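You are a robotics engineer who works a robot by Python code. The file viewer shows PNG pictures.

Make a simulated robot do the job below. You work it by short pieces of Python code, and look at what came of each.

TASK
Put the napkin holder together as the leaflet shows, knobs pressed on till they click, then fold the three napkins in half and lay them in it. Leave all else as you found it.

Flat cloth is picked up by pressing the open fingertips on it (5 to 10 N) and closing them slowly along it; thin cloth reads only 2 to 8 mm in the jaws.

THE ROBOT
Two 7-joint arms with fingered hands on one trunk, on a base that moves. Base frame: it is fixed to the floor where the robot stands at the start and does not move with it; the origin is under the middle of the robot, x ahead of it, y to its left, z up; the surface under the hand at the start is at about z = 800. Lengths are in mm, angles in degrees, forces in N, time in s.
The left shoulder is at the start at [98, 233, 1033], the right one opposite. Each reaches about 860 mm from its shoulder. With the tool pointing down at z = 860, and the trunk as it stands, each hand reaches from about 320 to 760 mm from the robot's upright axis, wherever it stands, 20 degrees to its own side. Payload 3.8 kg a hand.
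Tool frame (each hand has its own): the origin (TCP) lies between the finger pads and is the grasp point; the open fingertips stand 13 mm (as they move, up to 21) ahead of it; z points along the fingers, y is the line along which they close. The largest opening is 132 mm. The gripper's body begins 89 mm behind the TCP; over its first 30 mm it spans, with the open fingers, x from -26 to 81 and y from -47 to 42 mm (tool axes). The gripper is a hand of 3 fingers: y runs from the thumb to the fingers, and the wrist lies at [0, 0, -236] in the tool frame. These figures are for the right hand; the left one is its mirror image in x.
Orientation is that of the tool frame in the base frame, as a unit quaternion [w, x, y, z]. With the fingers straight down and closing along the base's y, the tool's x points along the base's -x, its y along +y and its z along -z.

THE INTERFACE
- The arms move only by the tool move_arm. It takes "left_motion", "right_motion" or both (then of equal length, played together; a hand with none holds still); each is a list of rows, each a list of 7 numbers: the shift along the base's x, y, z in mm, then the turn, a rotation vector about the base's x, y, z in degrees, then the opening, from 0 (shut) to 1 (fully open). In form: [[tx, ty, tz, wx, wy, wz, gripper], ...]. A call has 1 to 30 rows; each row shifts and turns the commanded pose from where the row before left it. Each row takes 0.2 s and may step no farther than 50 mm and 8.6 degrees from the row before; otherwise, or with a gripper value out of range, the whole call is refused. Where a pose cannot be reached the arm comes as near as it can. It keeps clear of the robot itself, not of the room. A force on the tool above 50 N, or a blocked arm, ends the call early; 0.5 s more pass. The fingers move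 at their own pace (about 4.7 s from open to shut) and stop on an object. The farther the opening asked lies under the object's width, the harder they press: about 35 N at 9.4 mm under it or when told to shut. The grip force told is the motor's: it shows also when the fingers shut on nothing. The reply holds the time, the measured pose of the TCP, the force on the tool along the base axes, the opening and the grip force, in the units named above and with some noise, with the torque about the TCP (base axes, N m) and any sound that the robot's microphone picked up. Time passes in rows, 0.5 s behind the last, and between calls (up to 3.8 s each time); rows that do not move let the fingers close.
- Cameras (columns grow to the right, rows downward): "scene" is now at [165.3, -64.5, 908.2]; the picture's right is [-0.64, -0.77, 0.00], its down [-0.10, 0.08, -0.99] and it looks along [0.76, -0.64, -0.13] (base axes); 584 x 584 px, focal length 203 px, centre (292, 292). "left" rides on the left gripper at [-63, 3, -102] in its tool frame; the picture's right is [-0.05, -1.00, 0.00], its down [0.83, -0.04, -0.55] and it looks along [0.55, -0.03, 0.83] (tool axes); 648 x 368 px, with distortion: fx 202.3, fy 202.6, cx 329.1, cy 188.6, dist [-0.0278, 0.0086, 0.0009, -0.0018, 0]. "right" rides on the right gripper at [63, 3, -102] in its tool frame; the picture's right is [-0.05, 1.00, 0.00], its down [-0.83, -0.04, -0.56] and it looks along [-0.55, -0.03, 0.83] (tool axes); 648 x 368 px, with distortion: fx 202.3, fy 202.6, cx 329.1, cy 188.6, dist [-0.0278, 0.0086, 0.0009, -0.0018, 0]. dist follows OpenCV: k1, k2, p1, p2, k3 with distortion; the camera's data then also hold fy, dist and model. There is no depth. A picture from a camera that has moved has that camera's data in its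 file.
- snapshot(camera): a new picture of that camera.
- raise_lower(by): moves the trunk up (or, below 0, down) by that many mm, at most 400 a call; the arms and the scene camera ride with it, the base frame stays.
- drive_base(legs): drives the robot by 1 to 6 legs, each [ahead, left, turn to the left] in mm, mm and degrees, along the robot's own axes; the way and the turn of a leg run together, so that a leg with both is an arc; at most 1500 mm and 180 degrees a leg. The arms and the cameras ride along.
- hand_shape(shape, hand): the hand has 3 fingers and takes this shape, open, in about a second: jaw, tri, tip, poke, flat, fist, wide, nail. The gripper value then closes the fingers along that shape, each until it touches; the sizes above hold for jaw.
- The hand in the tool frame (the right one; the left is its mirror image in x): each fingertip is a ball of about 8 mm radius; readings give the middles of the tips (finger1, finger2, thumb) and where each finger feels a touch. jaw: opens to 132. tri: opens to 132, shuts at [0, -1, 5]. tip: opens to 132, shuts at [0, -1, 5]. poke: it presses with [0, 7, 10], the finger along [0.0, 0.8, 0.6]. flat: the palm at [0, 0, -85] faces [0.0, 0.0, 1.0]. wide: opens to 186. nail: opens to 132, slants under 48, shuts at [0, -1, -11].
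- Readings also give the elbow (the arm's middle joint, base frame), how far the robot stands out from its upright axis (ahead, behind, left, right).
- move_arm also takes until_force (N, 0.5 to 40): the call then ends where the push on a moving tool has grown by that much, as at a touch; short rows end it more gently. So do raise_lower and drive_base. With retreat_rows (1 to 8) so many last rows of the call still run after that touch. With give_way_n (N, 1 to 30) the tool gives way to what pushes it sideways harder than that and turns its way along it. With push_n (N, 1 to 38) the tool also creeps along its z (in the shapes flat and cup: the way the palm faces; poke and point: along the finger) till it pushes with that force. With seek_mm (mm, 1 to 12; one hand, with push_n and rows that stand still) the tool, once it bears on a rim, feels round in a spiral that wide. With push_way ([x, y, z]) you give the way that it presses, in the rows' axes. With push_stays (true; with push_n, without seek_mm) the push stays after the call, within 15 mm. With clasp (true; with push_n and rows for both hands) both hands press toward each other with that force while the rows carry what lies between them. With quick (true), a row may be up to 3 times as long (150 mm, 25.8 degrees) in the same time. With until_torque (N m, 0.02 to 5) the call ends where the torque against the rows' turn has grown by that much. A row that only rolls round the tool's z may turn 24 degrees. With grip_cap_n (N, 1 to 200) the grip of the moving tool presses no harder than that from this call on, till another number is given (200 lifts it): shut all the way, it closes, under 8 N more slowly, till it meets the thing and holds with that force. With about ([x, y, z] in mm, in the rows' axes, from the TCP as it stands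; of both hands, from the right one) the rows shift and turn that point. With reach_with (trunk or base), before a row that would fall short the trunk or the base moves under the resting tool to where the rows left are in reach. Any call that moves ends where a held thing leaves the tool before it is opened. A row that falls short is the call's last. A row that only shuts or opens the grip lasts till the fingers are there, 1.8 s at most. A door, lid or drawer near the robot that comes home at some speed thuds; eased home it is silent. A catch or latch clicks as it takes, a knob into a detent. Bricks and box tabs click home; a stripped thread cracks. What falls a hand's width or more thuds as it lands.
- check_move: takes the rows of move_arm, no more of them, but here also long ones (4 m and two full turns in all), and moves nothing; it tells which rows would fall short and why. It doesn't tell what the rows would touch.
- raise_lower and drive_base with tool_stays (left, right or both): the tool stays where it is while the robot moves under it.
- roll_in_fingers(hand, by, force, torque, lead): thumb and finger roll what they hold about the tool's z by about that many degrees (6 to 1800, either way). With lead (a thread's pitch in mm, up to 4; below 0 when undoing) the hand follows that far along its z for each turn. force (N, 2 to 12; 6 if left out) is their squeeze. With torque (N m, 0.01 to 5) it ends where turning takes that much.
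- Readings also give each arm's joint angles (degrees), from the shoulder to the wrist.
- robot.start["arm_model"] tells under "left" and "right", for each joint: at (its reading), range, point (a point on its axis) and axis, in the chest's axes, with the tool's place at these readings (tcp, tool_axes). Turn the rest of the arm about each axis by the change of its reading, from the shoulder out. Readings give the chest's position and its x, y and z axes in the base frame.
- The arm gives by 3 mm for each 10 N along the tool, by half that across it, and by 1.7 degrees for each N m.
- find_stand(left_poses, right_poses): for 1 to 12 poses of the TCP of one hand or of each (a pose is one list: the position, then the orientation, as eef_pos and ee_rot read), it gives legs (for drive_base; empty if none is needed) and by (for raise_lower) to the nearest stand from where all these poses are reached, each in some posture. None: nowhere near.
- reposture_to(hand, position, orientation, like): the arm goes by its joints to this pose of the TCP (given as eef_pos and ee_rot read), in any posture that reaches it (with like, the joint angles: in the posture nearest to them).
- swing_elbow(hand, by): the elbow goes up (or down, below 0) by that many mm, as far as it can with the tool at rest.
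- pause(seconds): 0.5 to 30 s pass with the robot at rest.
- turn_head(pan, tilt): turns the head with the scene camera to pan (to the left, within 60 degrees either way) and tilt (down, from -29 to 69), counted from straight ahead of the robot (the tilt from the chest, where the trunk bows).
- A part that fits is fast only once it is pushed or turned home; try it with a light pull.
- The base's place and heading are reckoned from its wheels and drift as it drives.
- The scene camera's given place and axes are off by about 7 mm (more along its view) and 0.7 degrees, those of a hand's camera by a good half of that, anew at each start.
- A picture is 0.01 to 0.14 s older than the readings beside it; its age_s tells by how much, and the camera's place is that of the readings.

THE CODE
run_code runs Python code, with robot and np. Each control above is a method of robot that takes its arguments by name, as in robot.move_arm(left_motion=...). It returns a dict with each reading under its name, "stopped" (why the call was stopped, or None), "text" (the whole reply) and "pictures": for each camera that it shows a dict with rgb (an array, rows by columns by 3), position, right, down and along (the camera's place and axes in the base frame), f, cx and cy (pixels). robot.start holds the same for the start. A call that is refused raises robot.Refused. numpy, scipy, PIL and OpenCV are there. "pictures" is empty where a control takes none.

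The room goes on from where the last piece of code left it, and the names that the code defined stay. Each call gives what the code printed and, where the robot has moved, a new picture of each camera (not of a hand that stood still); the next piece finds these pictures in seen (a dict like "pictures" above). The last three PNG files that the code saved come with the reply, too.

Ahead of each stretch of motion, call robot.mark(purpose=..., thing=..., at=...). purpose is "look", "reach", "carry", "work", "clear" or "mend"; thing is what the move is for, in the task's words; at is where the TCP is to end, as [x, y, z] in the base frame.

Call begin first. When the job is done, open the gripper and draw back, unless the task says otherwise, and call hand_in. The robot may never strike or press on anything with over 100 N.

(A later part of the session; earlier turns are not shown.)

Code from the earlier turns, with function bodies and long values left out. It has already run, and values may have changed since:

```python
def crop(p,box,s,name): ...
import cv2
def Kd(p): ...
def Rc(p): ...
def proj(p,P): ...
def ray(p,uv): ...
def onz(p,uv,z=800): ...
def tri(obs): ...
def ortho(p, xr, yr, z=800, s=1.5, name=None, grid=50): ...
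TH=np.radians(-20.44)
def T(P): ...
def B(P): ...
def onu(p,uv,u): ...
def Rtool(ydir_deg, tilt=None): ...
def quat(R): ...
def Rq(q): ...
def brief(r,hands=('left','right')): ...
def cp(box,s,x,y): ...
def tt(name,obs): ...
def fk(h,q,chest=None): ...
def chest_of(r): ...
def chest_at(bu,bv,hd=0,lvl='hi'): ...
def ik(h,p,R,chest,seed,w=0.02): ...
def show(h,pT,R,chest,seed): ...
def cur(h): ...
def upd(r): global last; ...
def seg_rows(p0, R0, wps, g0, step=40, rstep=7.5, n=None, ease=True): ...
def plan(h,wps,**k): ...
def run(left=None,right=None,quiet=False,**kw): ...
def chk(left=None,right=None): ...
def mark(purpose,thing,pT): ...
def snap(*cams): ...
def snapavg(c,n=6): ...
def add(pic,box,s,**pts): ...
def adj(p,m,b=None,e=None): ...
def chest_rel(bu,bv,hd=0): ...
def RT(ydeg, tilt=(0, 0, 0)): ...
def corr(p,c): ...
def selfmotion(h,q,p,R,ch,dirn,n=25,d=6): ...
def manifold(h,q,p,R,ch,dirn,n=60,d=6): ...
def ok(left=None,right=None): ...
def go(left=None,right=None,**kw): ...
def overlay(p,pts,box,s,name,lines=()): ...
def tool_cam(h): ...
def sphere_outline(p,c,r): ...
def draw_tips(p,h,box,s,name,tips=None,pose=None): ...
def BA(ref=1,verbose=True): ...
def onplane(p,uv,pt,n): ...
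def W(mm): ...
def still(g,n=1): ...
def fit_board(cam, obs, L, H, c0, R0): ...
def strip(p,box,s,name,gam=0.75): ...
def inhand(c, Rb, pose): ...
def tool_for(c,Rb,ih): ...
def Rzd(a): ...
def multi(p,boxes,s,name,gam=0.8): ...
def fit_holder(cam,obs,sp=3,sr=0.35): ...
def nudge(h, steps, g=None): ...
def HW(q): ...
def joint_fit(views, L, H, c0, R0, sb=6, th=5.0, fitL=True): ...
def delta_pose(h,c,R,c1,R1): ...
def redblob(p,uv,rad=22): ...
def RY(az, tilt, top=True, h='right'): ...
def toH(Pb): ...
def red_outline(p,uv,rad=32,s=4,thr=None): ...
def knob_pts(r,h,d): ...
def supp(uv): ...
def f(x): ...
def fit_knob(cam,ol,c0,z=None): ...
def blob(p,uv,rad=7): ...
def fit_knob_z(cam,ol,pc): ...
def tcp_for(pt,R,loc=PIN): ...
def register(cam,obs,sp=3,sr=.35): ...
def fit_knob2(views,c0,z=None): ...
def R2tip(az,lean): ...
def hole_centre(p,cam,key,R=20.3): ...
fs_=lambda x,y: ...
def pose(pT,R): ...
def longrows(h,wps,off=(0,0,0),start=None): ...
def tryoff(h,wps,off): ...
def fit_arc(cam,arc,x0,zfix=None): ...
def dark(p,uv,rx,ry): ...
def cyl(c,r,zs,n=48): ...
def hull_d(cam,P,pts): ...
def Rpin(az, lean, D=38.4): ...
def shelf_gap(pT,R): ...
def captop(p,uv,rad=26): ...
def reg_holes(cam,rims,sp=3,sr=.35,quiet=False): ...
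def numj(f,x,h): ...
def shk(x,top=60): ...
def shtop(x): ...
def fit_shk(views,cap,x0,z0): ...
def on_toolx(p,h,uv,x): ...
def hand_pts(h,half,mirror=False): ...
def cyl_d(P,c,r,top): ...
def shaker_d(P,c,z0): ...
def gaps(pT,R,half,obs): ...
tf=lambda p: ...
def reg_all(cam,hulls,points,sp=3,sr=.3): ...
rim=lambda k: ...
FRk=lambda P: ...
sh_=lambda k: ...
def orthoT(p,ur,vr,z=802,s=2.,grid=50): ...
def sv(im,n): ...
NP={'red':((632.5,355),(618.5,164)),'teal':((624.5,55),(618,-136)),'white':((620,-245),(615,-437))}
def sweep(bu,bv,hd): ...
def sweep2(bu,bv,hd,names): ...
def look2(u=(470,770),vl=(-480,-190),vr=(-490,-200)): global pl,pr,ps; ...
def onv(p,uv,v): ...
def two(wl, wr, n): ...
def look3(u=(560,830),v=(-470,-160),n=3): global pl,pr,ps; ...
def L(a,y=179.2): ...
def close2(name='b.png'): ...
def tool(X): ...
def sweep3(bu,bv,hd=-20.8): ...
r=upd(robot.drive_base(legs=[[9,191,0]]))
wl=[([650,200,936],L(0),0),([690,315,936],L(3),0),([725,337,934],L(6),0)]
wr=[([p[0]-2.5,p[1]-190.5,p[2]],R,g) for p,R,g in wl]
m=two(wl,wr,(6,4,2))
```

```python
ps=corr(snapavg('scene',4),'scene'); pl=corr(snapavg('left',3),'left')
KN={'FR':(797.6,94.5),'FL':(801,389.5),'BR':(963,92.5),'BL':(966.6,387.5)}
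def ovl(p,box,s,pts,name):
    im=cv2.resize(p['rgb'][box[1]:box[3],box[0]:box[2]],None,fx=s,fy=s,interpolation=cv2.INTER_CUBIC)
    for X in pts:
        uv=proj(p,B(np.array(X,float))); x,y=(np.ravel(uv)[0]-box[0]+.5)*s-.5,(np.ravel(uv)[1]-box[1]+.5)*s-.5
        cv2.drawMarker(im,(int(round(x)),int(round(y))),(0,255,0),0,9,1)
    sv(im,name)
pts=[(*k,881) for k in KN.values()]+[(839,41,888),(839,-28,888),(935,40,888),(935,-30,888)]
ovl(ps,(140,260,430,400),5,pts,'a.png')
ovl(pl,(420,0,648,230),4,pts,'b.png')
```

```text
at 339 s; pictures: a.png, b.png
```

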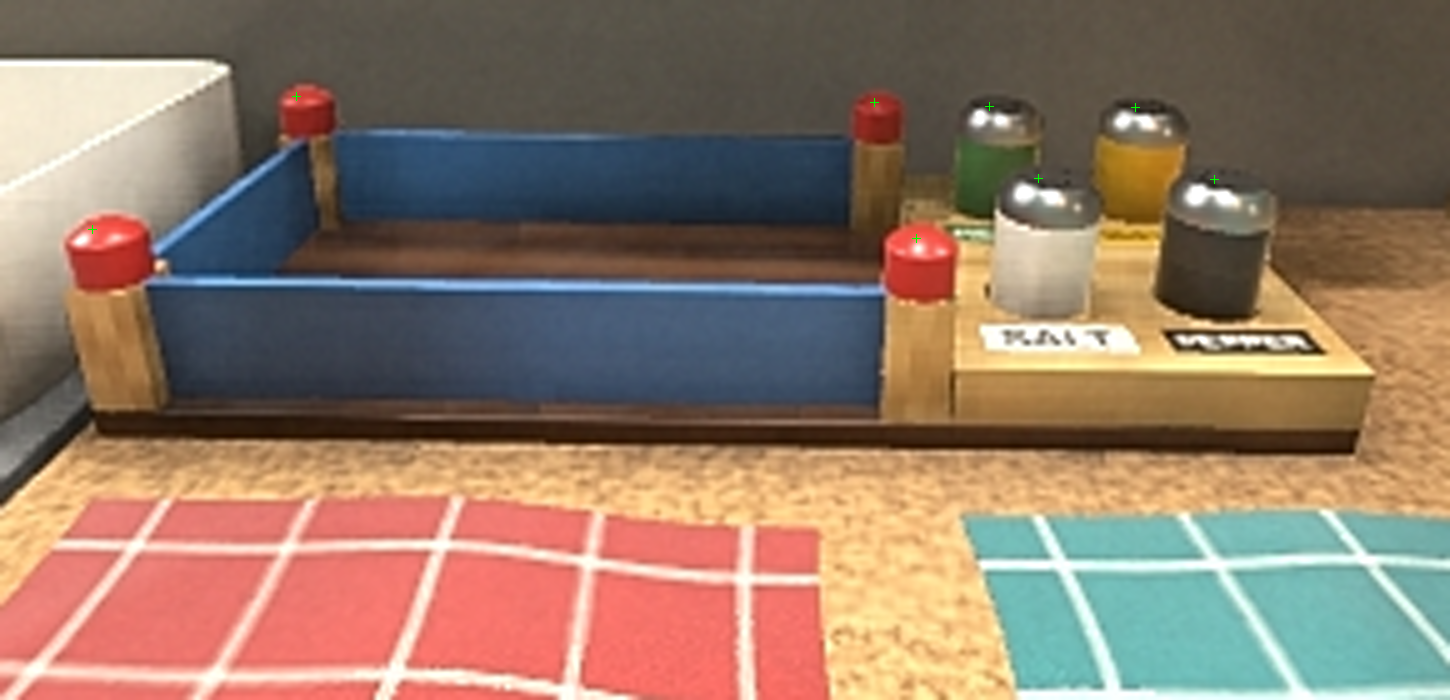

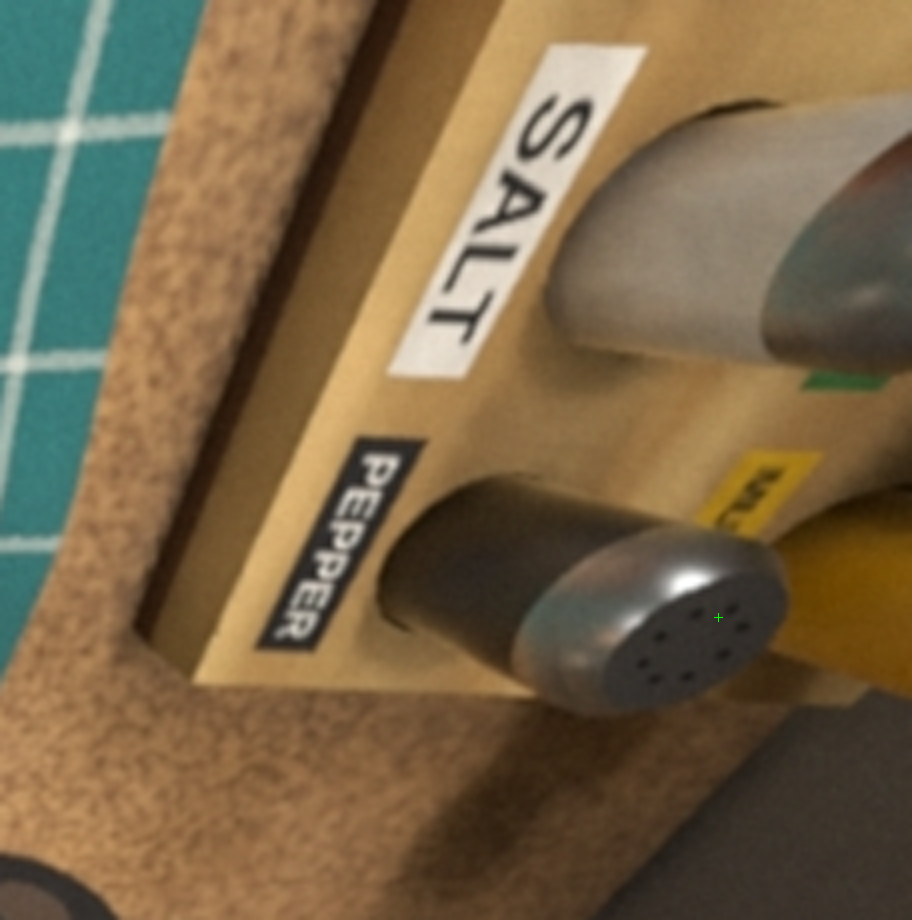

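```python
wl=[([650,200,936],L(0),0),([690,315,936],L(3),0),([735,334,934],L(6),0)]
wr=[([p[0]-2.5,p[1]-190.5,p[2]],R,g) for p,R,g in wl]
mark('carry','white napkin',[735,334,934])
r=go(**two(wl,wr,(6,4,3)))
pl=corr(snapavg('left',3),'left'); pr=corr(snapavg('right',3),'right'); ps=corr(snapavg('scene',3),'scene')
pts=[(*k,881) for k in KN.values()]+[(k[0]+a,k[1]+b,811) for k in KN.values() for a in(-12,12) for b in (-12,12)]
ovl(pl,(280,0,648,368),3,pts,'a.png'); ovl(pr,(0,0,400,368),3,pts,'b.png'); ovl(ps,(130,240,400,420),5,pts[:4],'c.png')
```

```text
t 342.5 stopped None base [295.8, 55.4, -21.1] chest [304.5, 49.9, 1149.5] out [530.0, 280.0, 510.0, 350.0] travel [-445.0, 36.0]
left T [734.6 335.1 934. ] F [ 0.1 -1.7 -0.2] tq [0.0, 0.05, -0.01] w 4.4 g 13.7 j [93.5, 66.2, -70.2, 111.1, -92.1, 85.4, 64.9] el [ 563.6  595.4 1178.9]
right T [733.5 145.  934.8] F [-0.1  1.5  0.3] tq [0.06, -0.03, 0.02] w 5.7 g 14.3 j [96.6, 34.8, -64.8, 95.8, -99.7, 95.9, 81.0] el [ 628.4 -140.3 1137. ]
  > left joints allow a turn about the tool's z of: [230.0, -100.0]
  > right joints allow a turn about the tool's z of: [90.0, -250.0]
at 343 s; pictures: scene, right, left, a.png, b.png, c.png
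```

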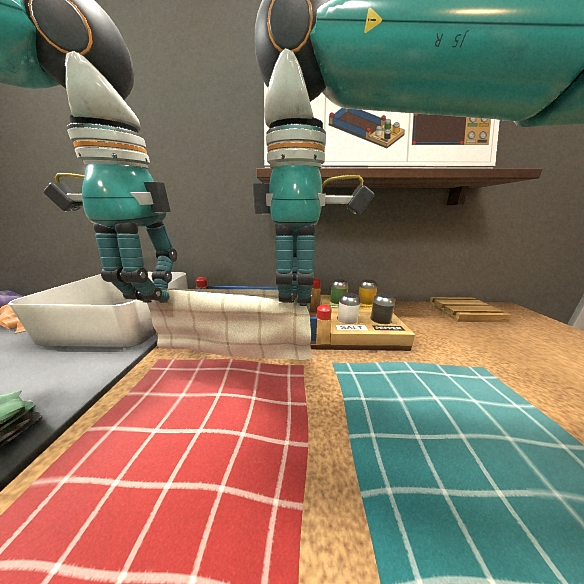

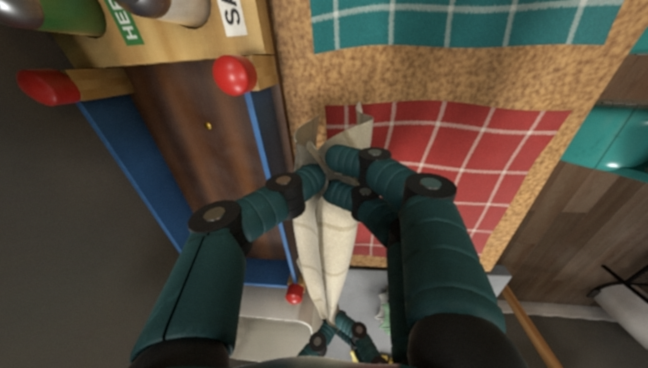

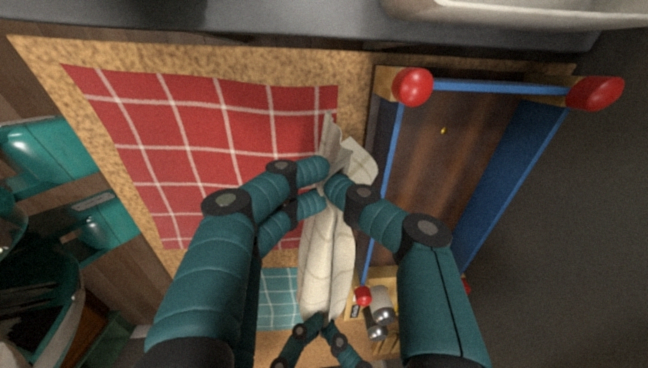

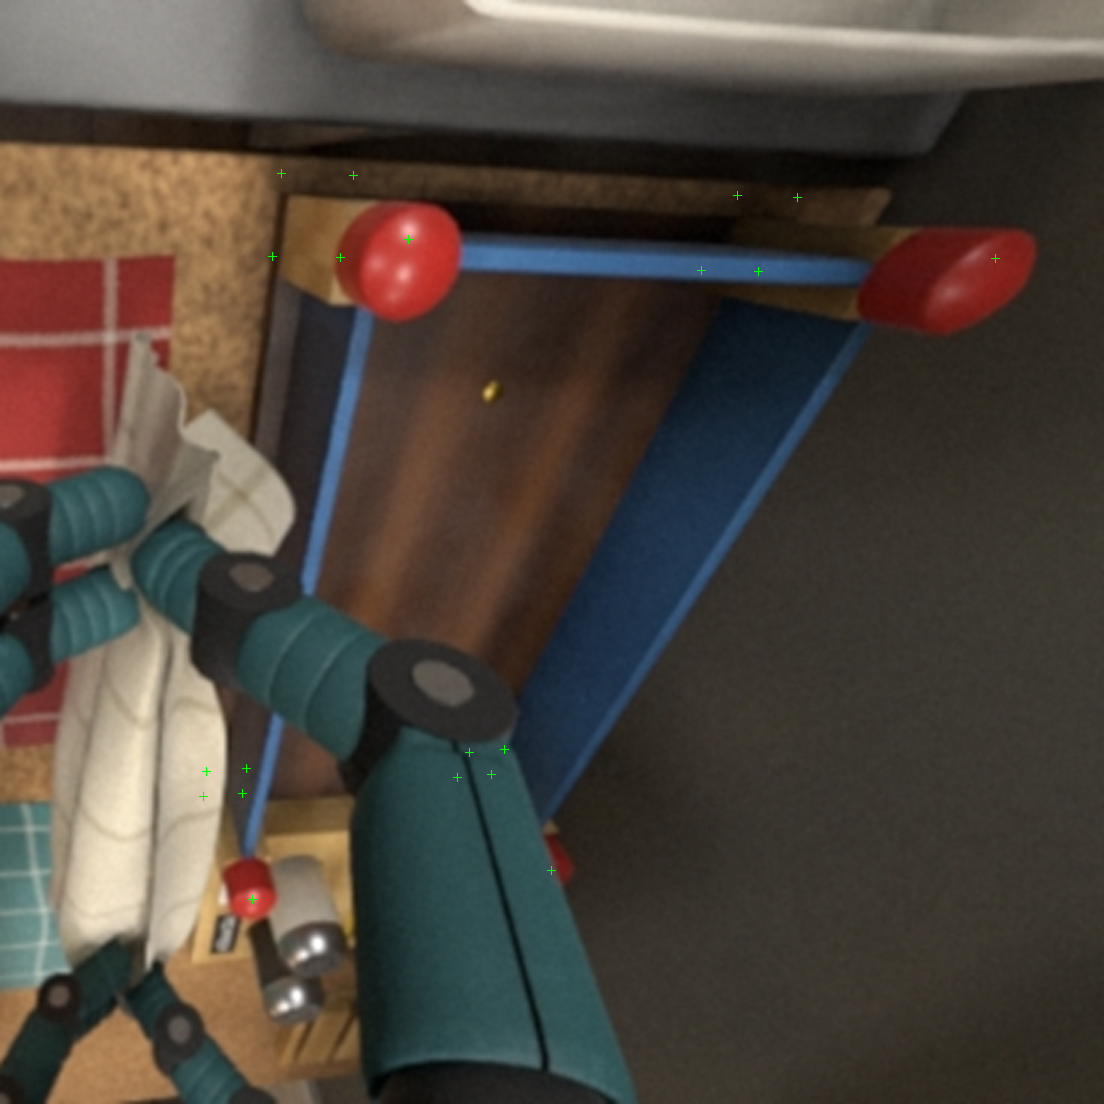

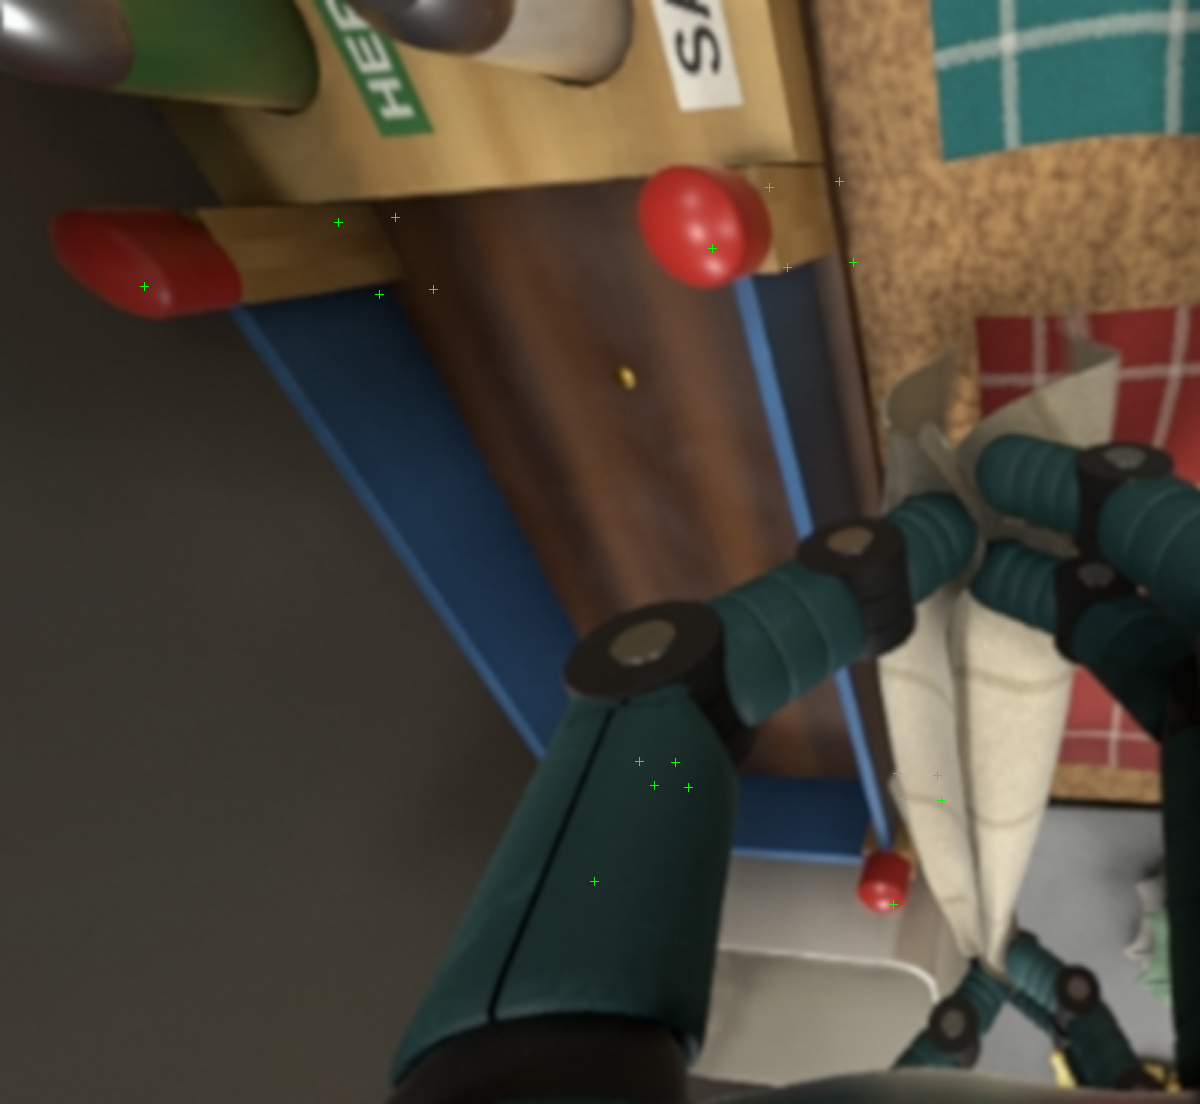

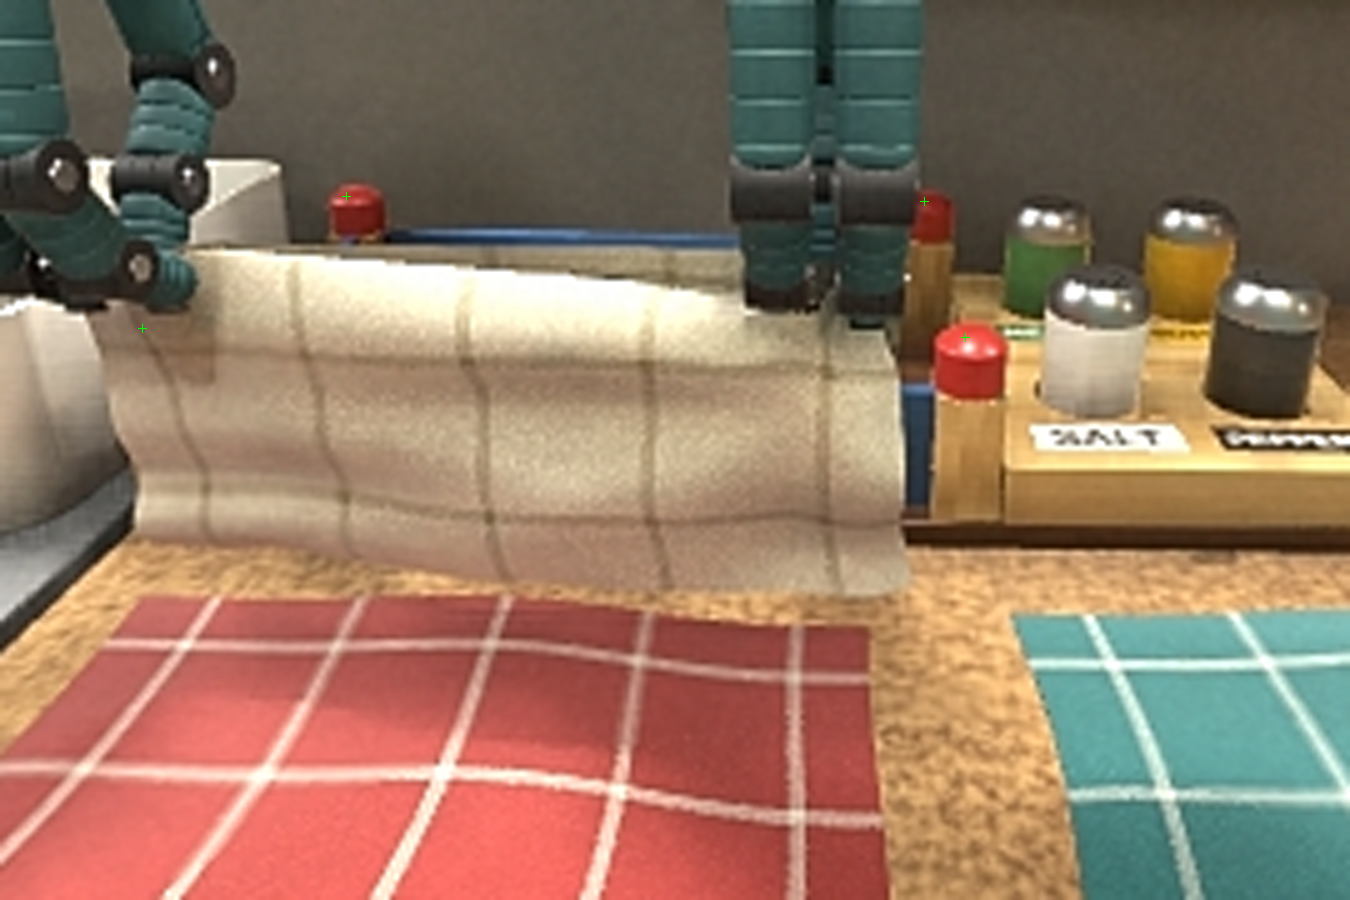

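```python
def laypath(vl,vr,zend,du=-2.0):
    wl=[([770,vl,929],L(9),0),([812,vl,917],L(12),0),([862,vl,891],L(17),0),([910,vl,max(862,zend+20)],L(21),0),([931,vl,zend],L(21),0)]
    wr=[([p[0]+du,vr,p[2]],R,g) for p,R,g in wl]
    return wl,wr
wl,wr=laypath(330.5,140.5,838)
print([shelf_gap(p,R) for p,R,g in wr])
mark('carry','white napkin',wl[-1][0])
r=go(**two(wl,wr,(2,2,3,3,3)))
look3(u=(770,1000),v=(60,410)); close2()
strip(ps,(130,240,400,380),5,'c.png',gam=.9)
```

```text
[np.float64(104.3), np.float64(73.3), np.float64(46.8), np.float64(25.6), np.float64(14.7)]
t 346.7 stopped None base [295.8, 55.4, -21.1] chest [304.7, 49.8, 1149.0] out [710.0, 280.0, 430.0, 310.0] travel [-445.0, 36.0]
left T [930.9 330.6 838.3] F [ 0.2 -0.9  0.1] tq [-0.01, 0.09, -0.03] w 4.4 g 14.3 j [89.1, 45.9, -74.8, 69.4, -109.2, 64.8, 46.3] el [ 611.1  510.5 1111.9]
right T [928.7 140.5 837.3] F [-0.2  0.2  1. ] tq [0.16, -0.02, 0.06] w 4.2 g 14.3 j [94.7, 19.6, -71.7, 49.7, -115.9, 70.4, 53.8] el [ 628.1  -61.5 1095.9]
  > left joints allow a turn about the tool's z of: [220.0, -130.0]
  > right joints allow a turn about the tool's z of: [130.0, -230.0]
at 347 s; pictures: scene, right, left, a.png, b.png, c.png
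```

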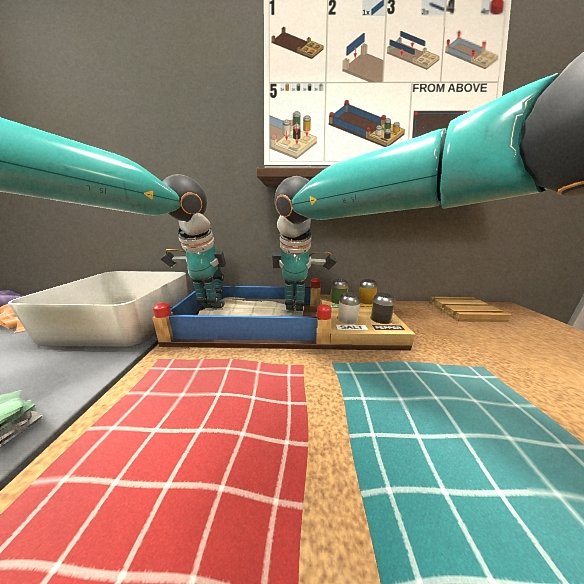

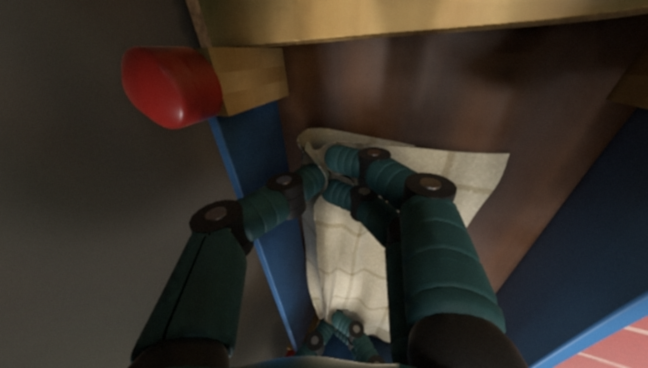

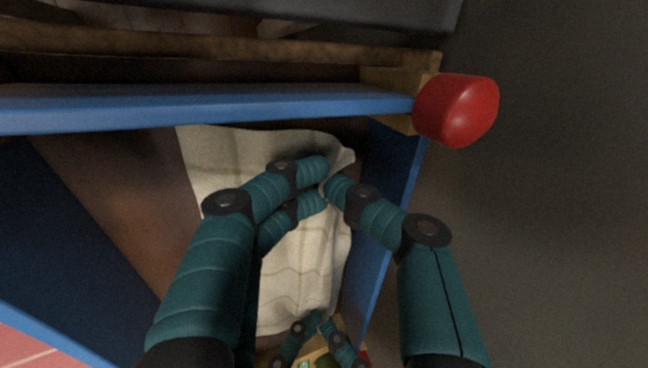

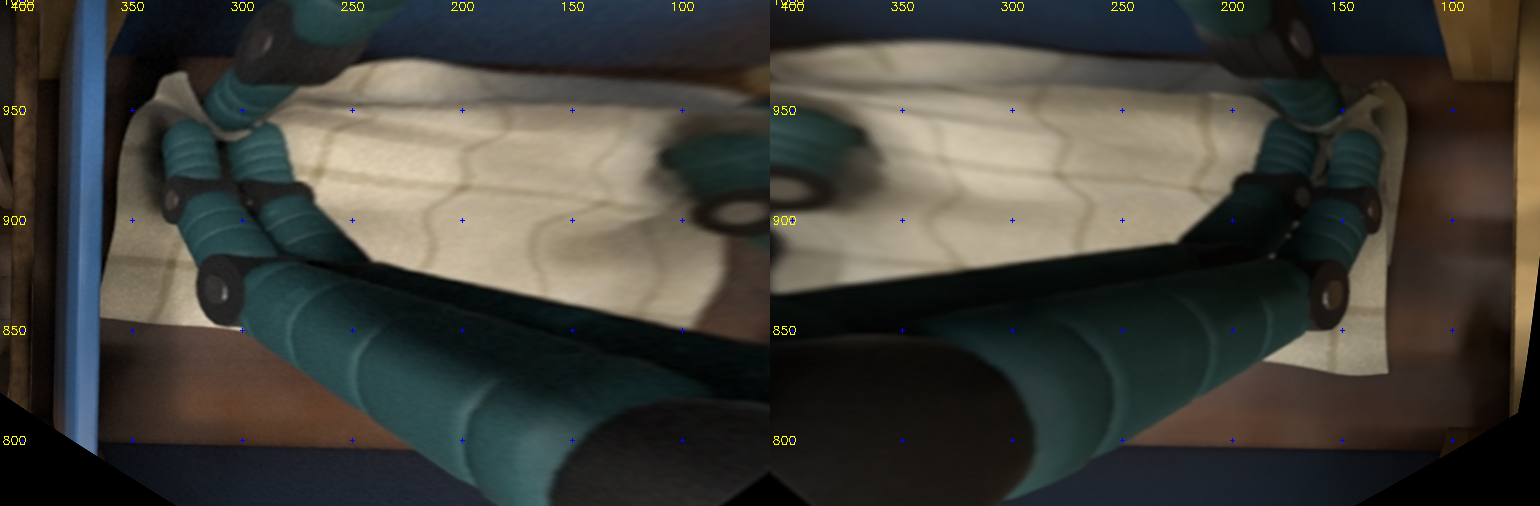

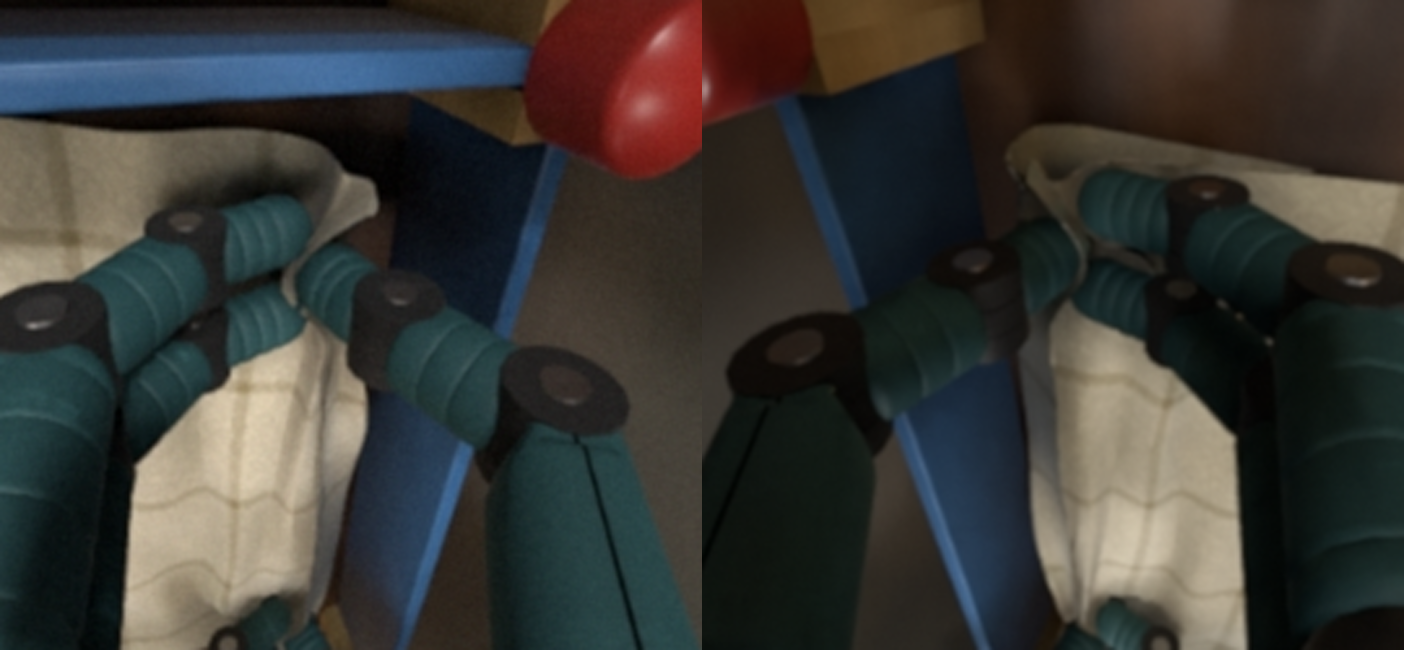

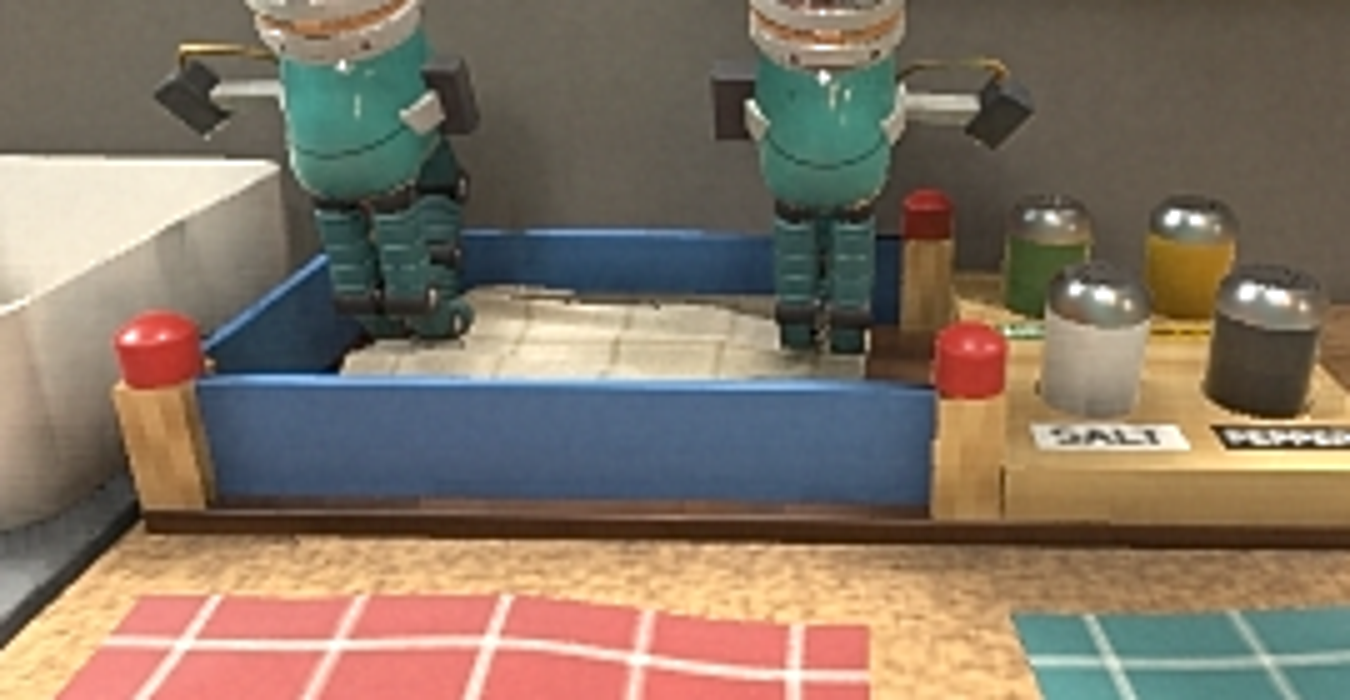

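```python
pl=corr(snapavg('left',6),'left'); pr=corr(snapavg('right',6),'right')
def g_(im,g=.65): return (255*(im/255.)**g).astype(np.uint8)
sv(np.hstack([g_(orthoT(pl,(800,990),(280,390),z=814,s=5,grid=20)),g_(orthoT(pr,(800,990),(85,195),z=814,s=5,grid=20))]),'a.png')
sv(np.vstack([g_(cv2.resize(pl['rgb'][110:220,160:380],None,fx=5.5,fy=5.5,interpolation=cv2.INTER_CUBIC)),g_(cv2.resize(pr['rgb'][110:220,290:510],None,fx=5.5,fy=5.5,interpolation=cv2.INTER_CUBIC))]),'b.png')
```

```text
at 347 s; pictures: a.png, b.png
```

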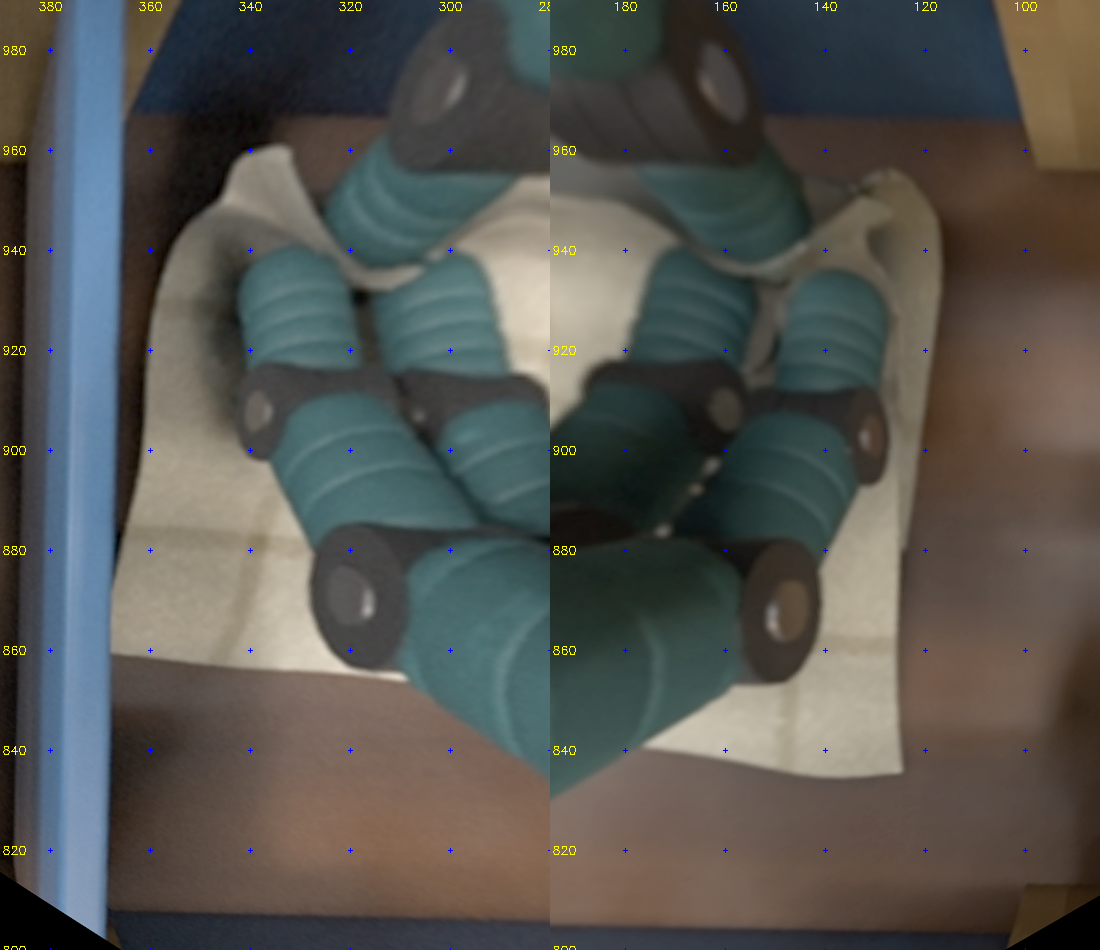

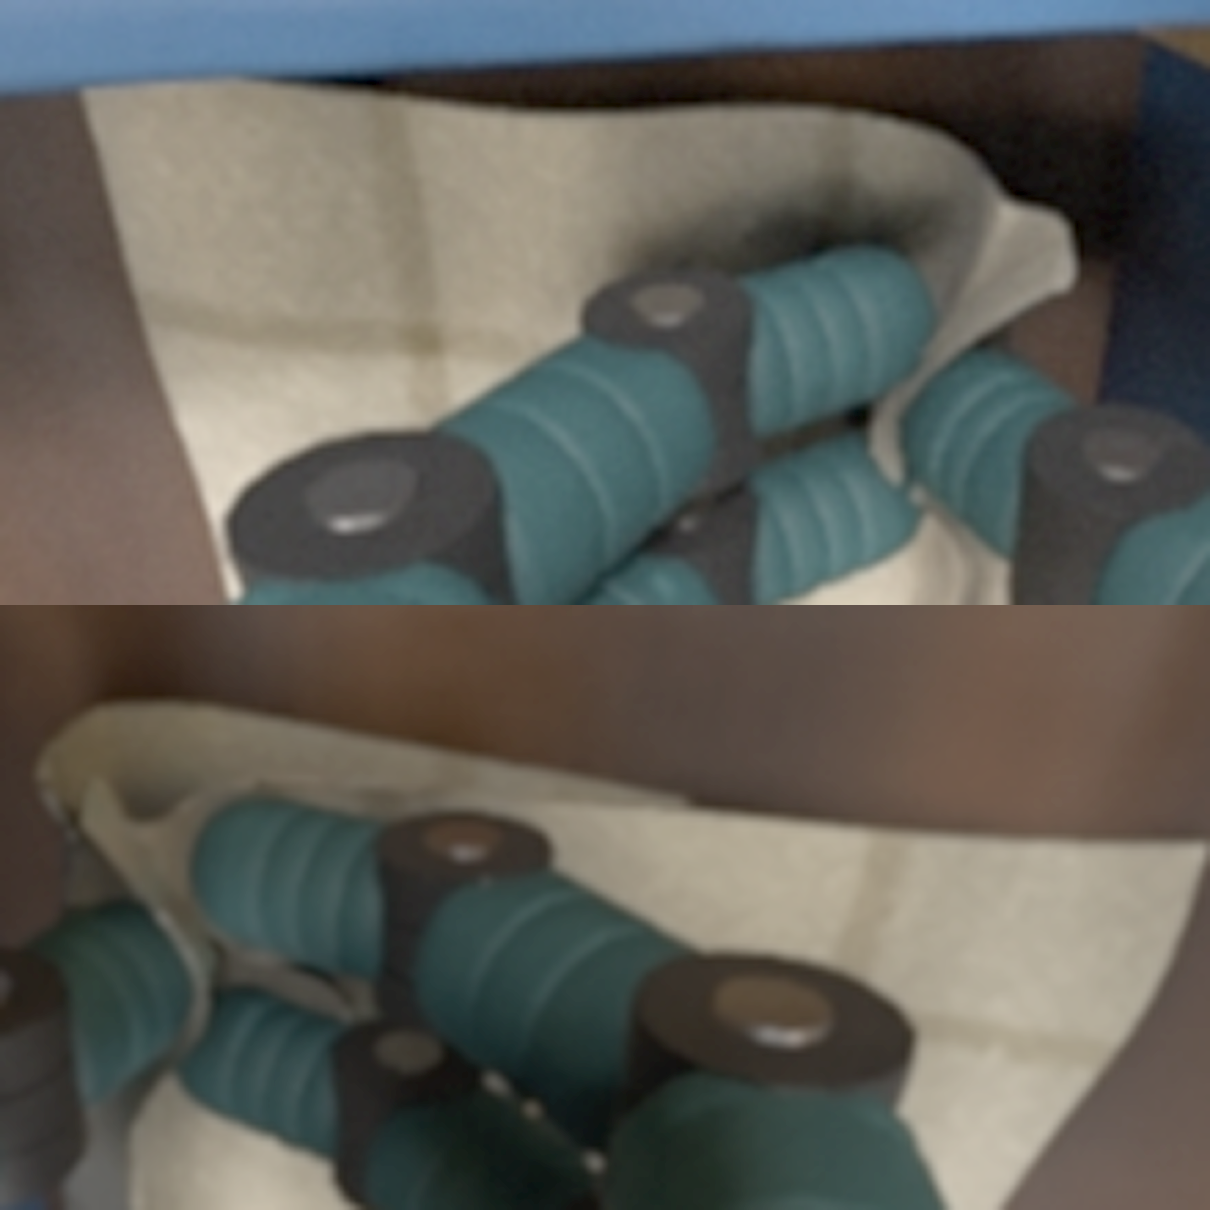

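```python
vl,vr=329.5,139.5
wl=[([915,vl,872],L(24),0),([860,vl,930],L(17),0),([800,vl,950],L(10),0),([738,vl,938],L(6),0)]
wr=[([p[0]-2,vr,p[2]],R,g) for p,R,g in wl]
print([shelf_gap(p,R) for p,R,g in wr])
mark('mend','white napkin',wl[-1][0])
r=go(**two(wl,wr,(2,3,3,3)))
for i in range(4): robot.snapshot(camera='scene')
pl=corr(snapavg('left',3),'left'); pr=corr(snapavg('right',3),'right'); ps=corr(snapavg('scene',3),'scene')
close2(); strip(ps,(130,260,340,380),6,'c.png',gam=.9)
```

```text
[np.float64(28.8), np.float64(37.4), np.float64(73.7), np.float64(127.1)]
t 349.4 stopped None base [295.8, 55.4, -21.1] chest [304.5, 49.9, 1149.7] out [530.0, 280.0, 510.0, 350.0] travel [-445.0, 36.0]
left T [738.3 329.5 938.2] F [ 0.7 -2.1 -0.2] tq [0.04, 0.13, -0.01] w 4.4 g 13.6 j [94.1, 65.4, -70.0, 110.4, -92.1, 85.6, 65.1] el [ 566.1  590.9 1181.3]
right T [735.5 140.  937.6] F [0.3 1.8 0.2] tq [0.08, 0.03, 0.01] w 4.0 g 14.1 j [96.4, 35.8, -64.5, 96.5, -99.7, 95.6, 80.4] el [ 627.4 -146.1 1139. ]
  > left joints allow a turn about the tool's z of: [230.0, -100.0]
  > right joints allow a turn about the tool's z of: [90.0, -250.0]
at 351 s; pictures: scene, right, left, b.png, c.png
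```

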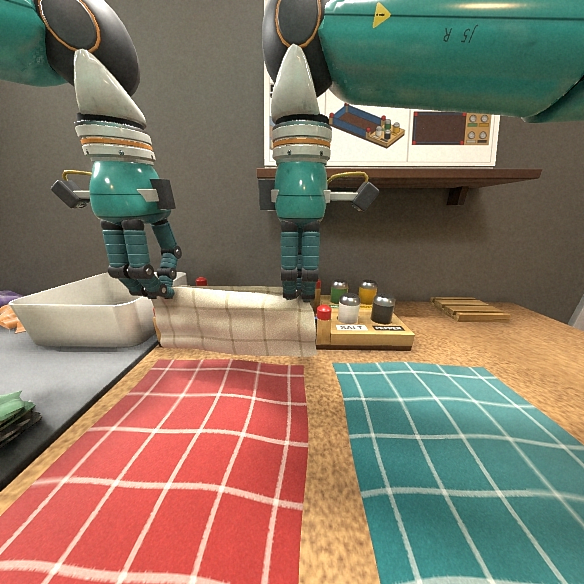

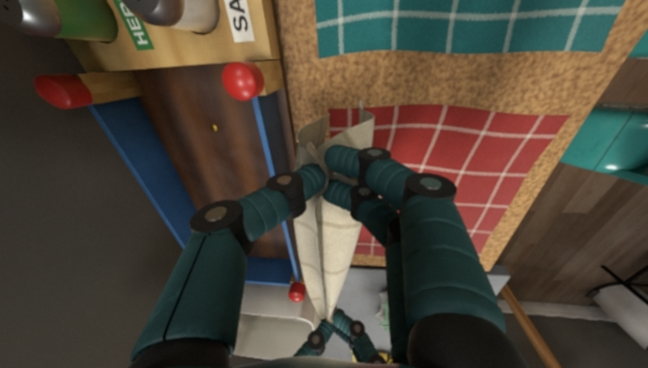

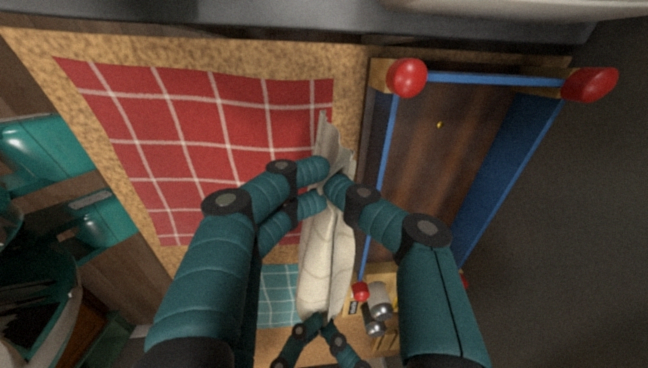

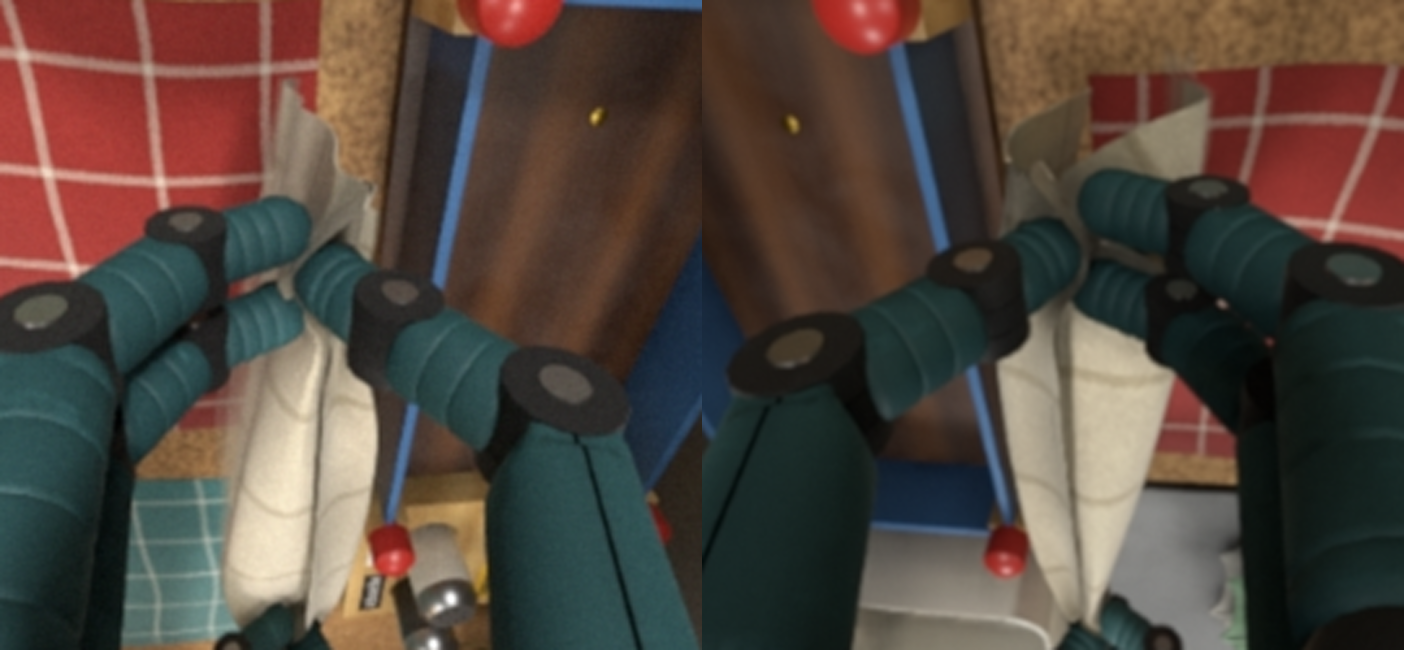

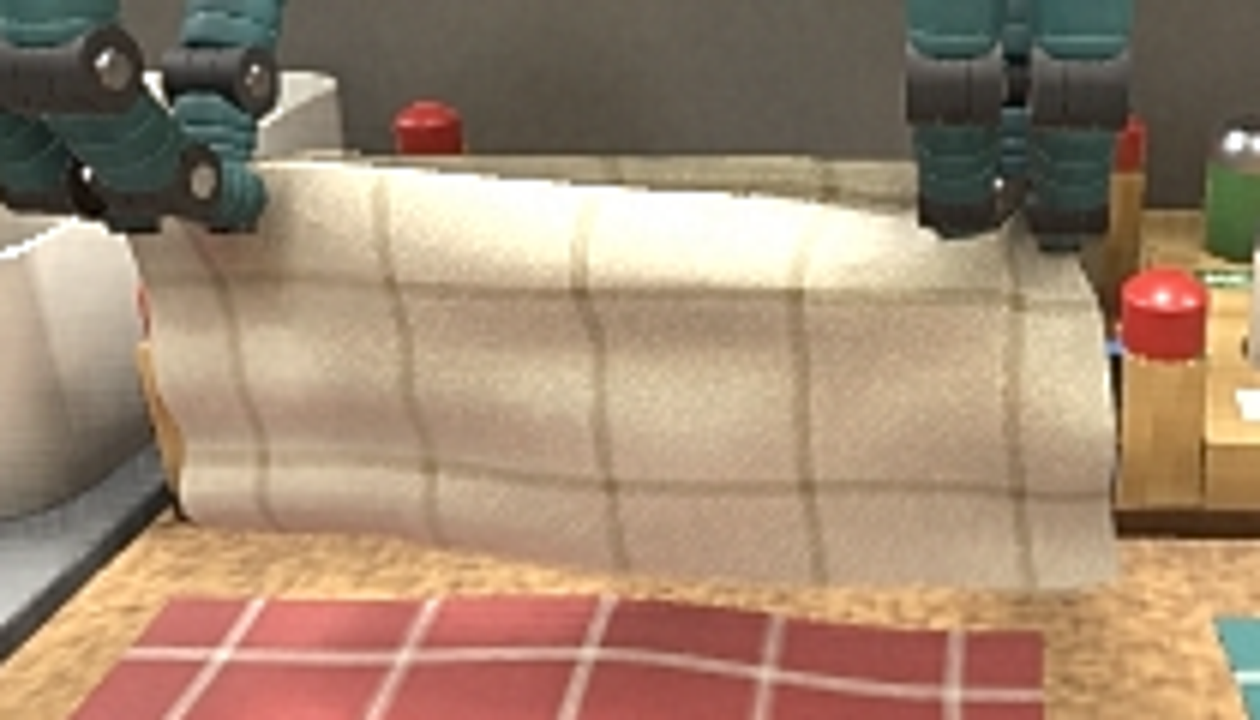

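```python
def laypath(vl,vr,zend,ul,ur):
    dz=zend-838
    base=[([778,912],7),([818,887],8),([851,868+dz*.5],9),([871,843+dz],11)]
    wl=[([p[0],vl,p[1]],L(a),0) for p,a in base]+[([ul,vl,zend],L(18),0)]
    wr=[([p[0]-2,vr,p[1]],L(a),0) for p,a in base]+[([ur,vr,zend],L(20),0)]
    return wl,wr
wl,wr=laypath(330,140.5,838,910,924)
print([shelf_gap(p,R) for p,R,g in wr])
mark('carry','white napkin',wl[-1][0])
r=go(**two(wl,wr,(3,3,2,2,4)))
def lookH():
    global pl,pr,ps
    pl=corr(snapavg('left',5),'left'); pr=corr(snapavg('right',5),'right'); ps=corr(snapavg('scene',3),'scene')
    sv(np.hstack([g_(orthoT(pl,(790,990),(220,390),z=814,s=4,grid=20),.75),g_(orthoT(pr,(790,990),(80,250),z=814,s=4,grid=20),.75)]),'a.png')
    sv(np.hstack([g_(cv2.resize(pl['rgb'][90:350,150:420],None,fx=2.8,fy=2.8,interpolation=cv2.INTER_CUBIC),.75),g_(cv2.resize(pr['rgb'][90:350,250:520],None,fx=2.8,fy=2.8,interpolation=cv2.INTER_CUBIC),.75)]),'b.png')
lookH()
```

```text
[np.float64(93.1), np.float64(59.9), np.float64(33.8), np.float64(26.7), np.float64(14.8)]
t 354.4 stopped None base [295.8, 55.4, -21.1] chest [304.2, 49.9, 1149.9] out [700.0, 280.0, 440.0, 300.0] travel [-445.0, 36.0]
left T [910.4 330.  838.2] F [ 0.4 -1.1 -0.3] tq [0.0, 0.07, -0.02] w 4.4 g 14.0 j [89.3, 47.1, -75.5, 72.3, -106.8, 67.4, 47.0] el [ 609.1  516.3 1117.1]
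right T [924.6 140.2 839.1] F [-0.3  0.2  0.9] tq [0.19, -0.03, 0.07] w 4.0 g 14.3 j [95.0, 19.6, -72.3, 49.8, -114.7, 71.1, 54.2] el [ 627.7  -60.6 1100.1]
  > left joints allow a turn about the tool's z of: [220.0, -130.0]
  > right joints allow a turn about the tool's z of: [120.0, -230.0]
at 354 s; pictures: scene, right, left, a.png, b.png
```

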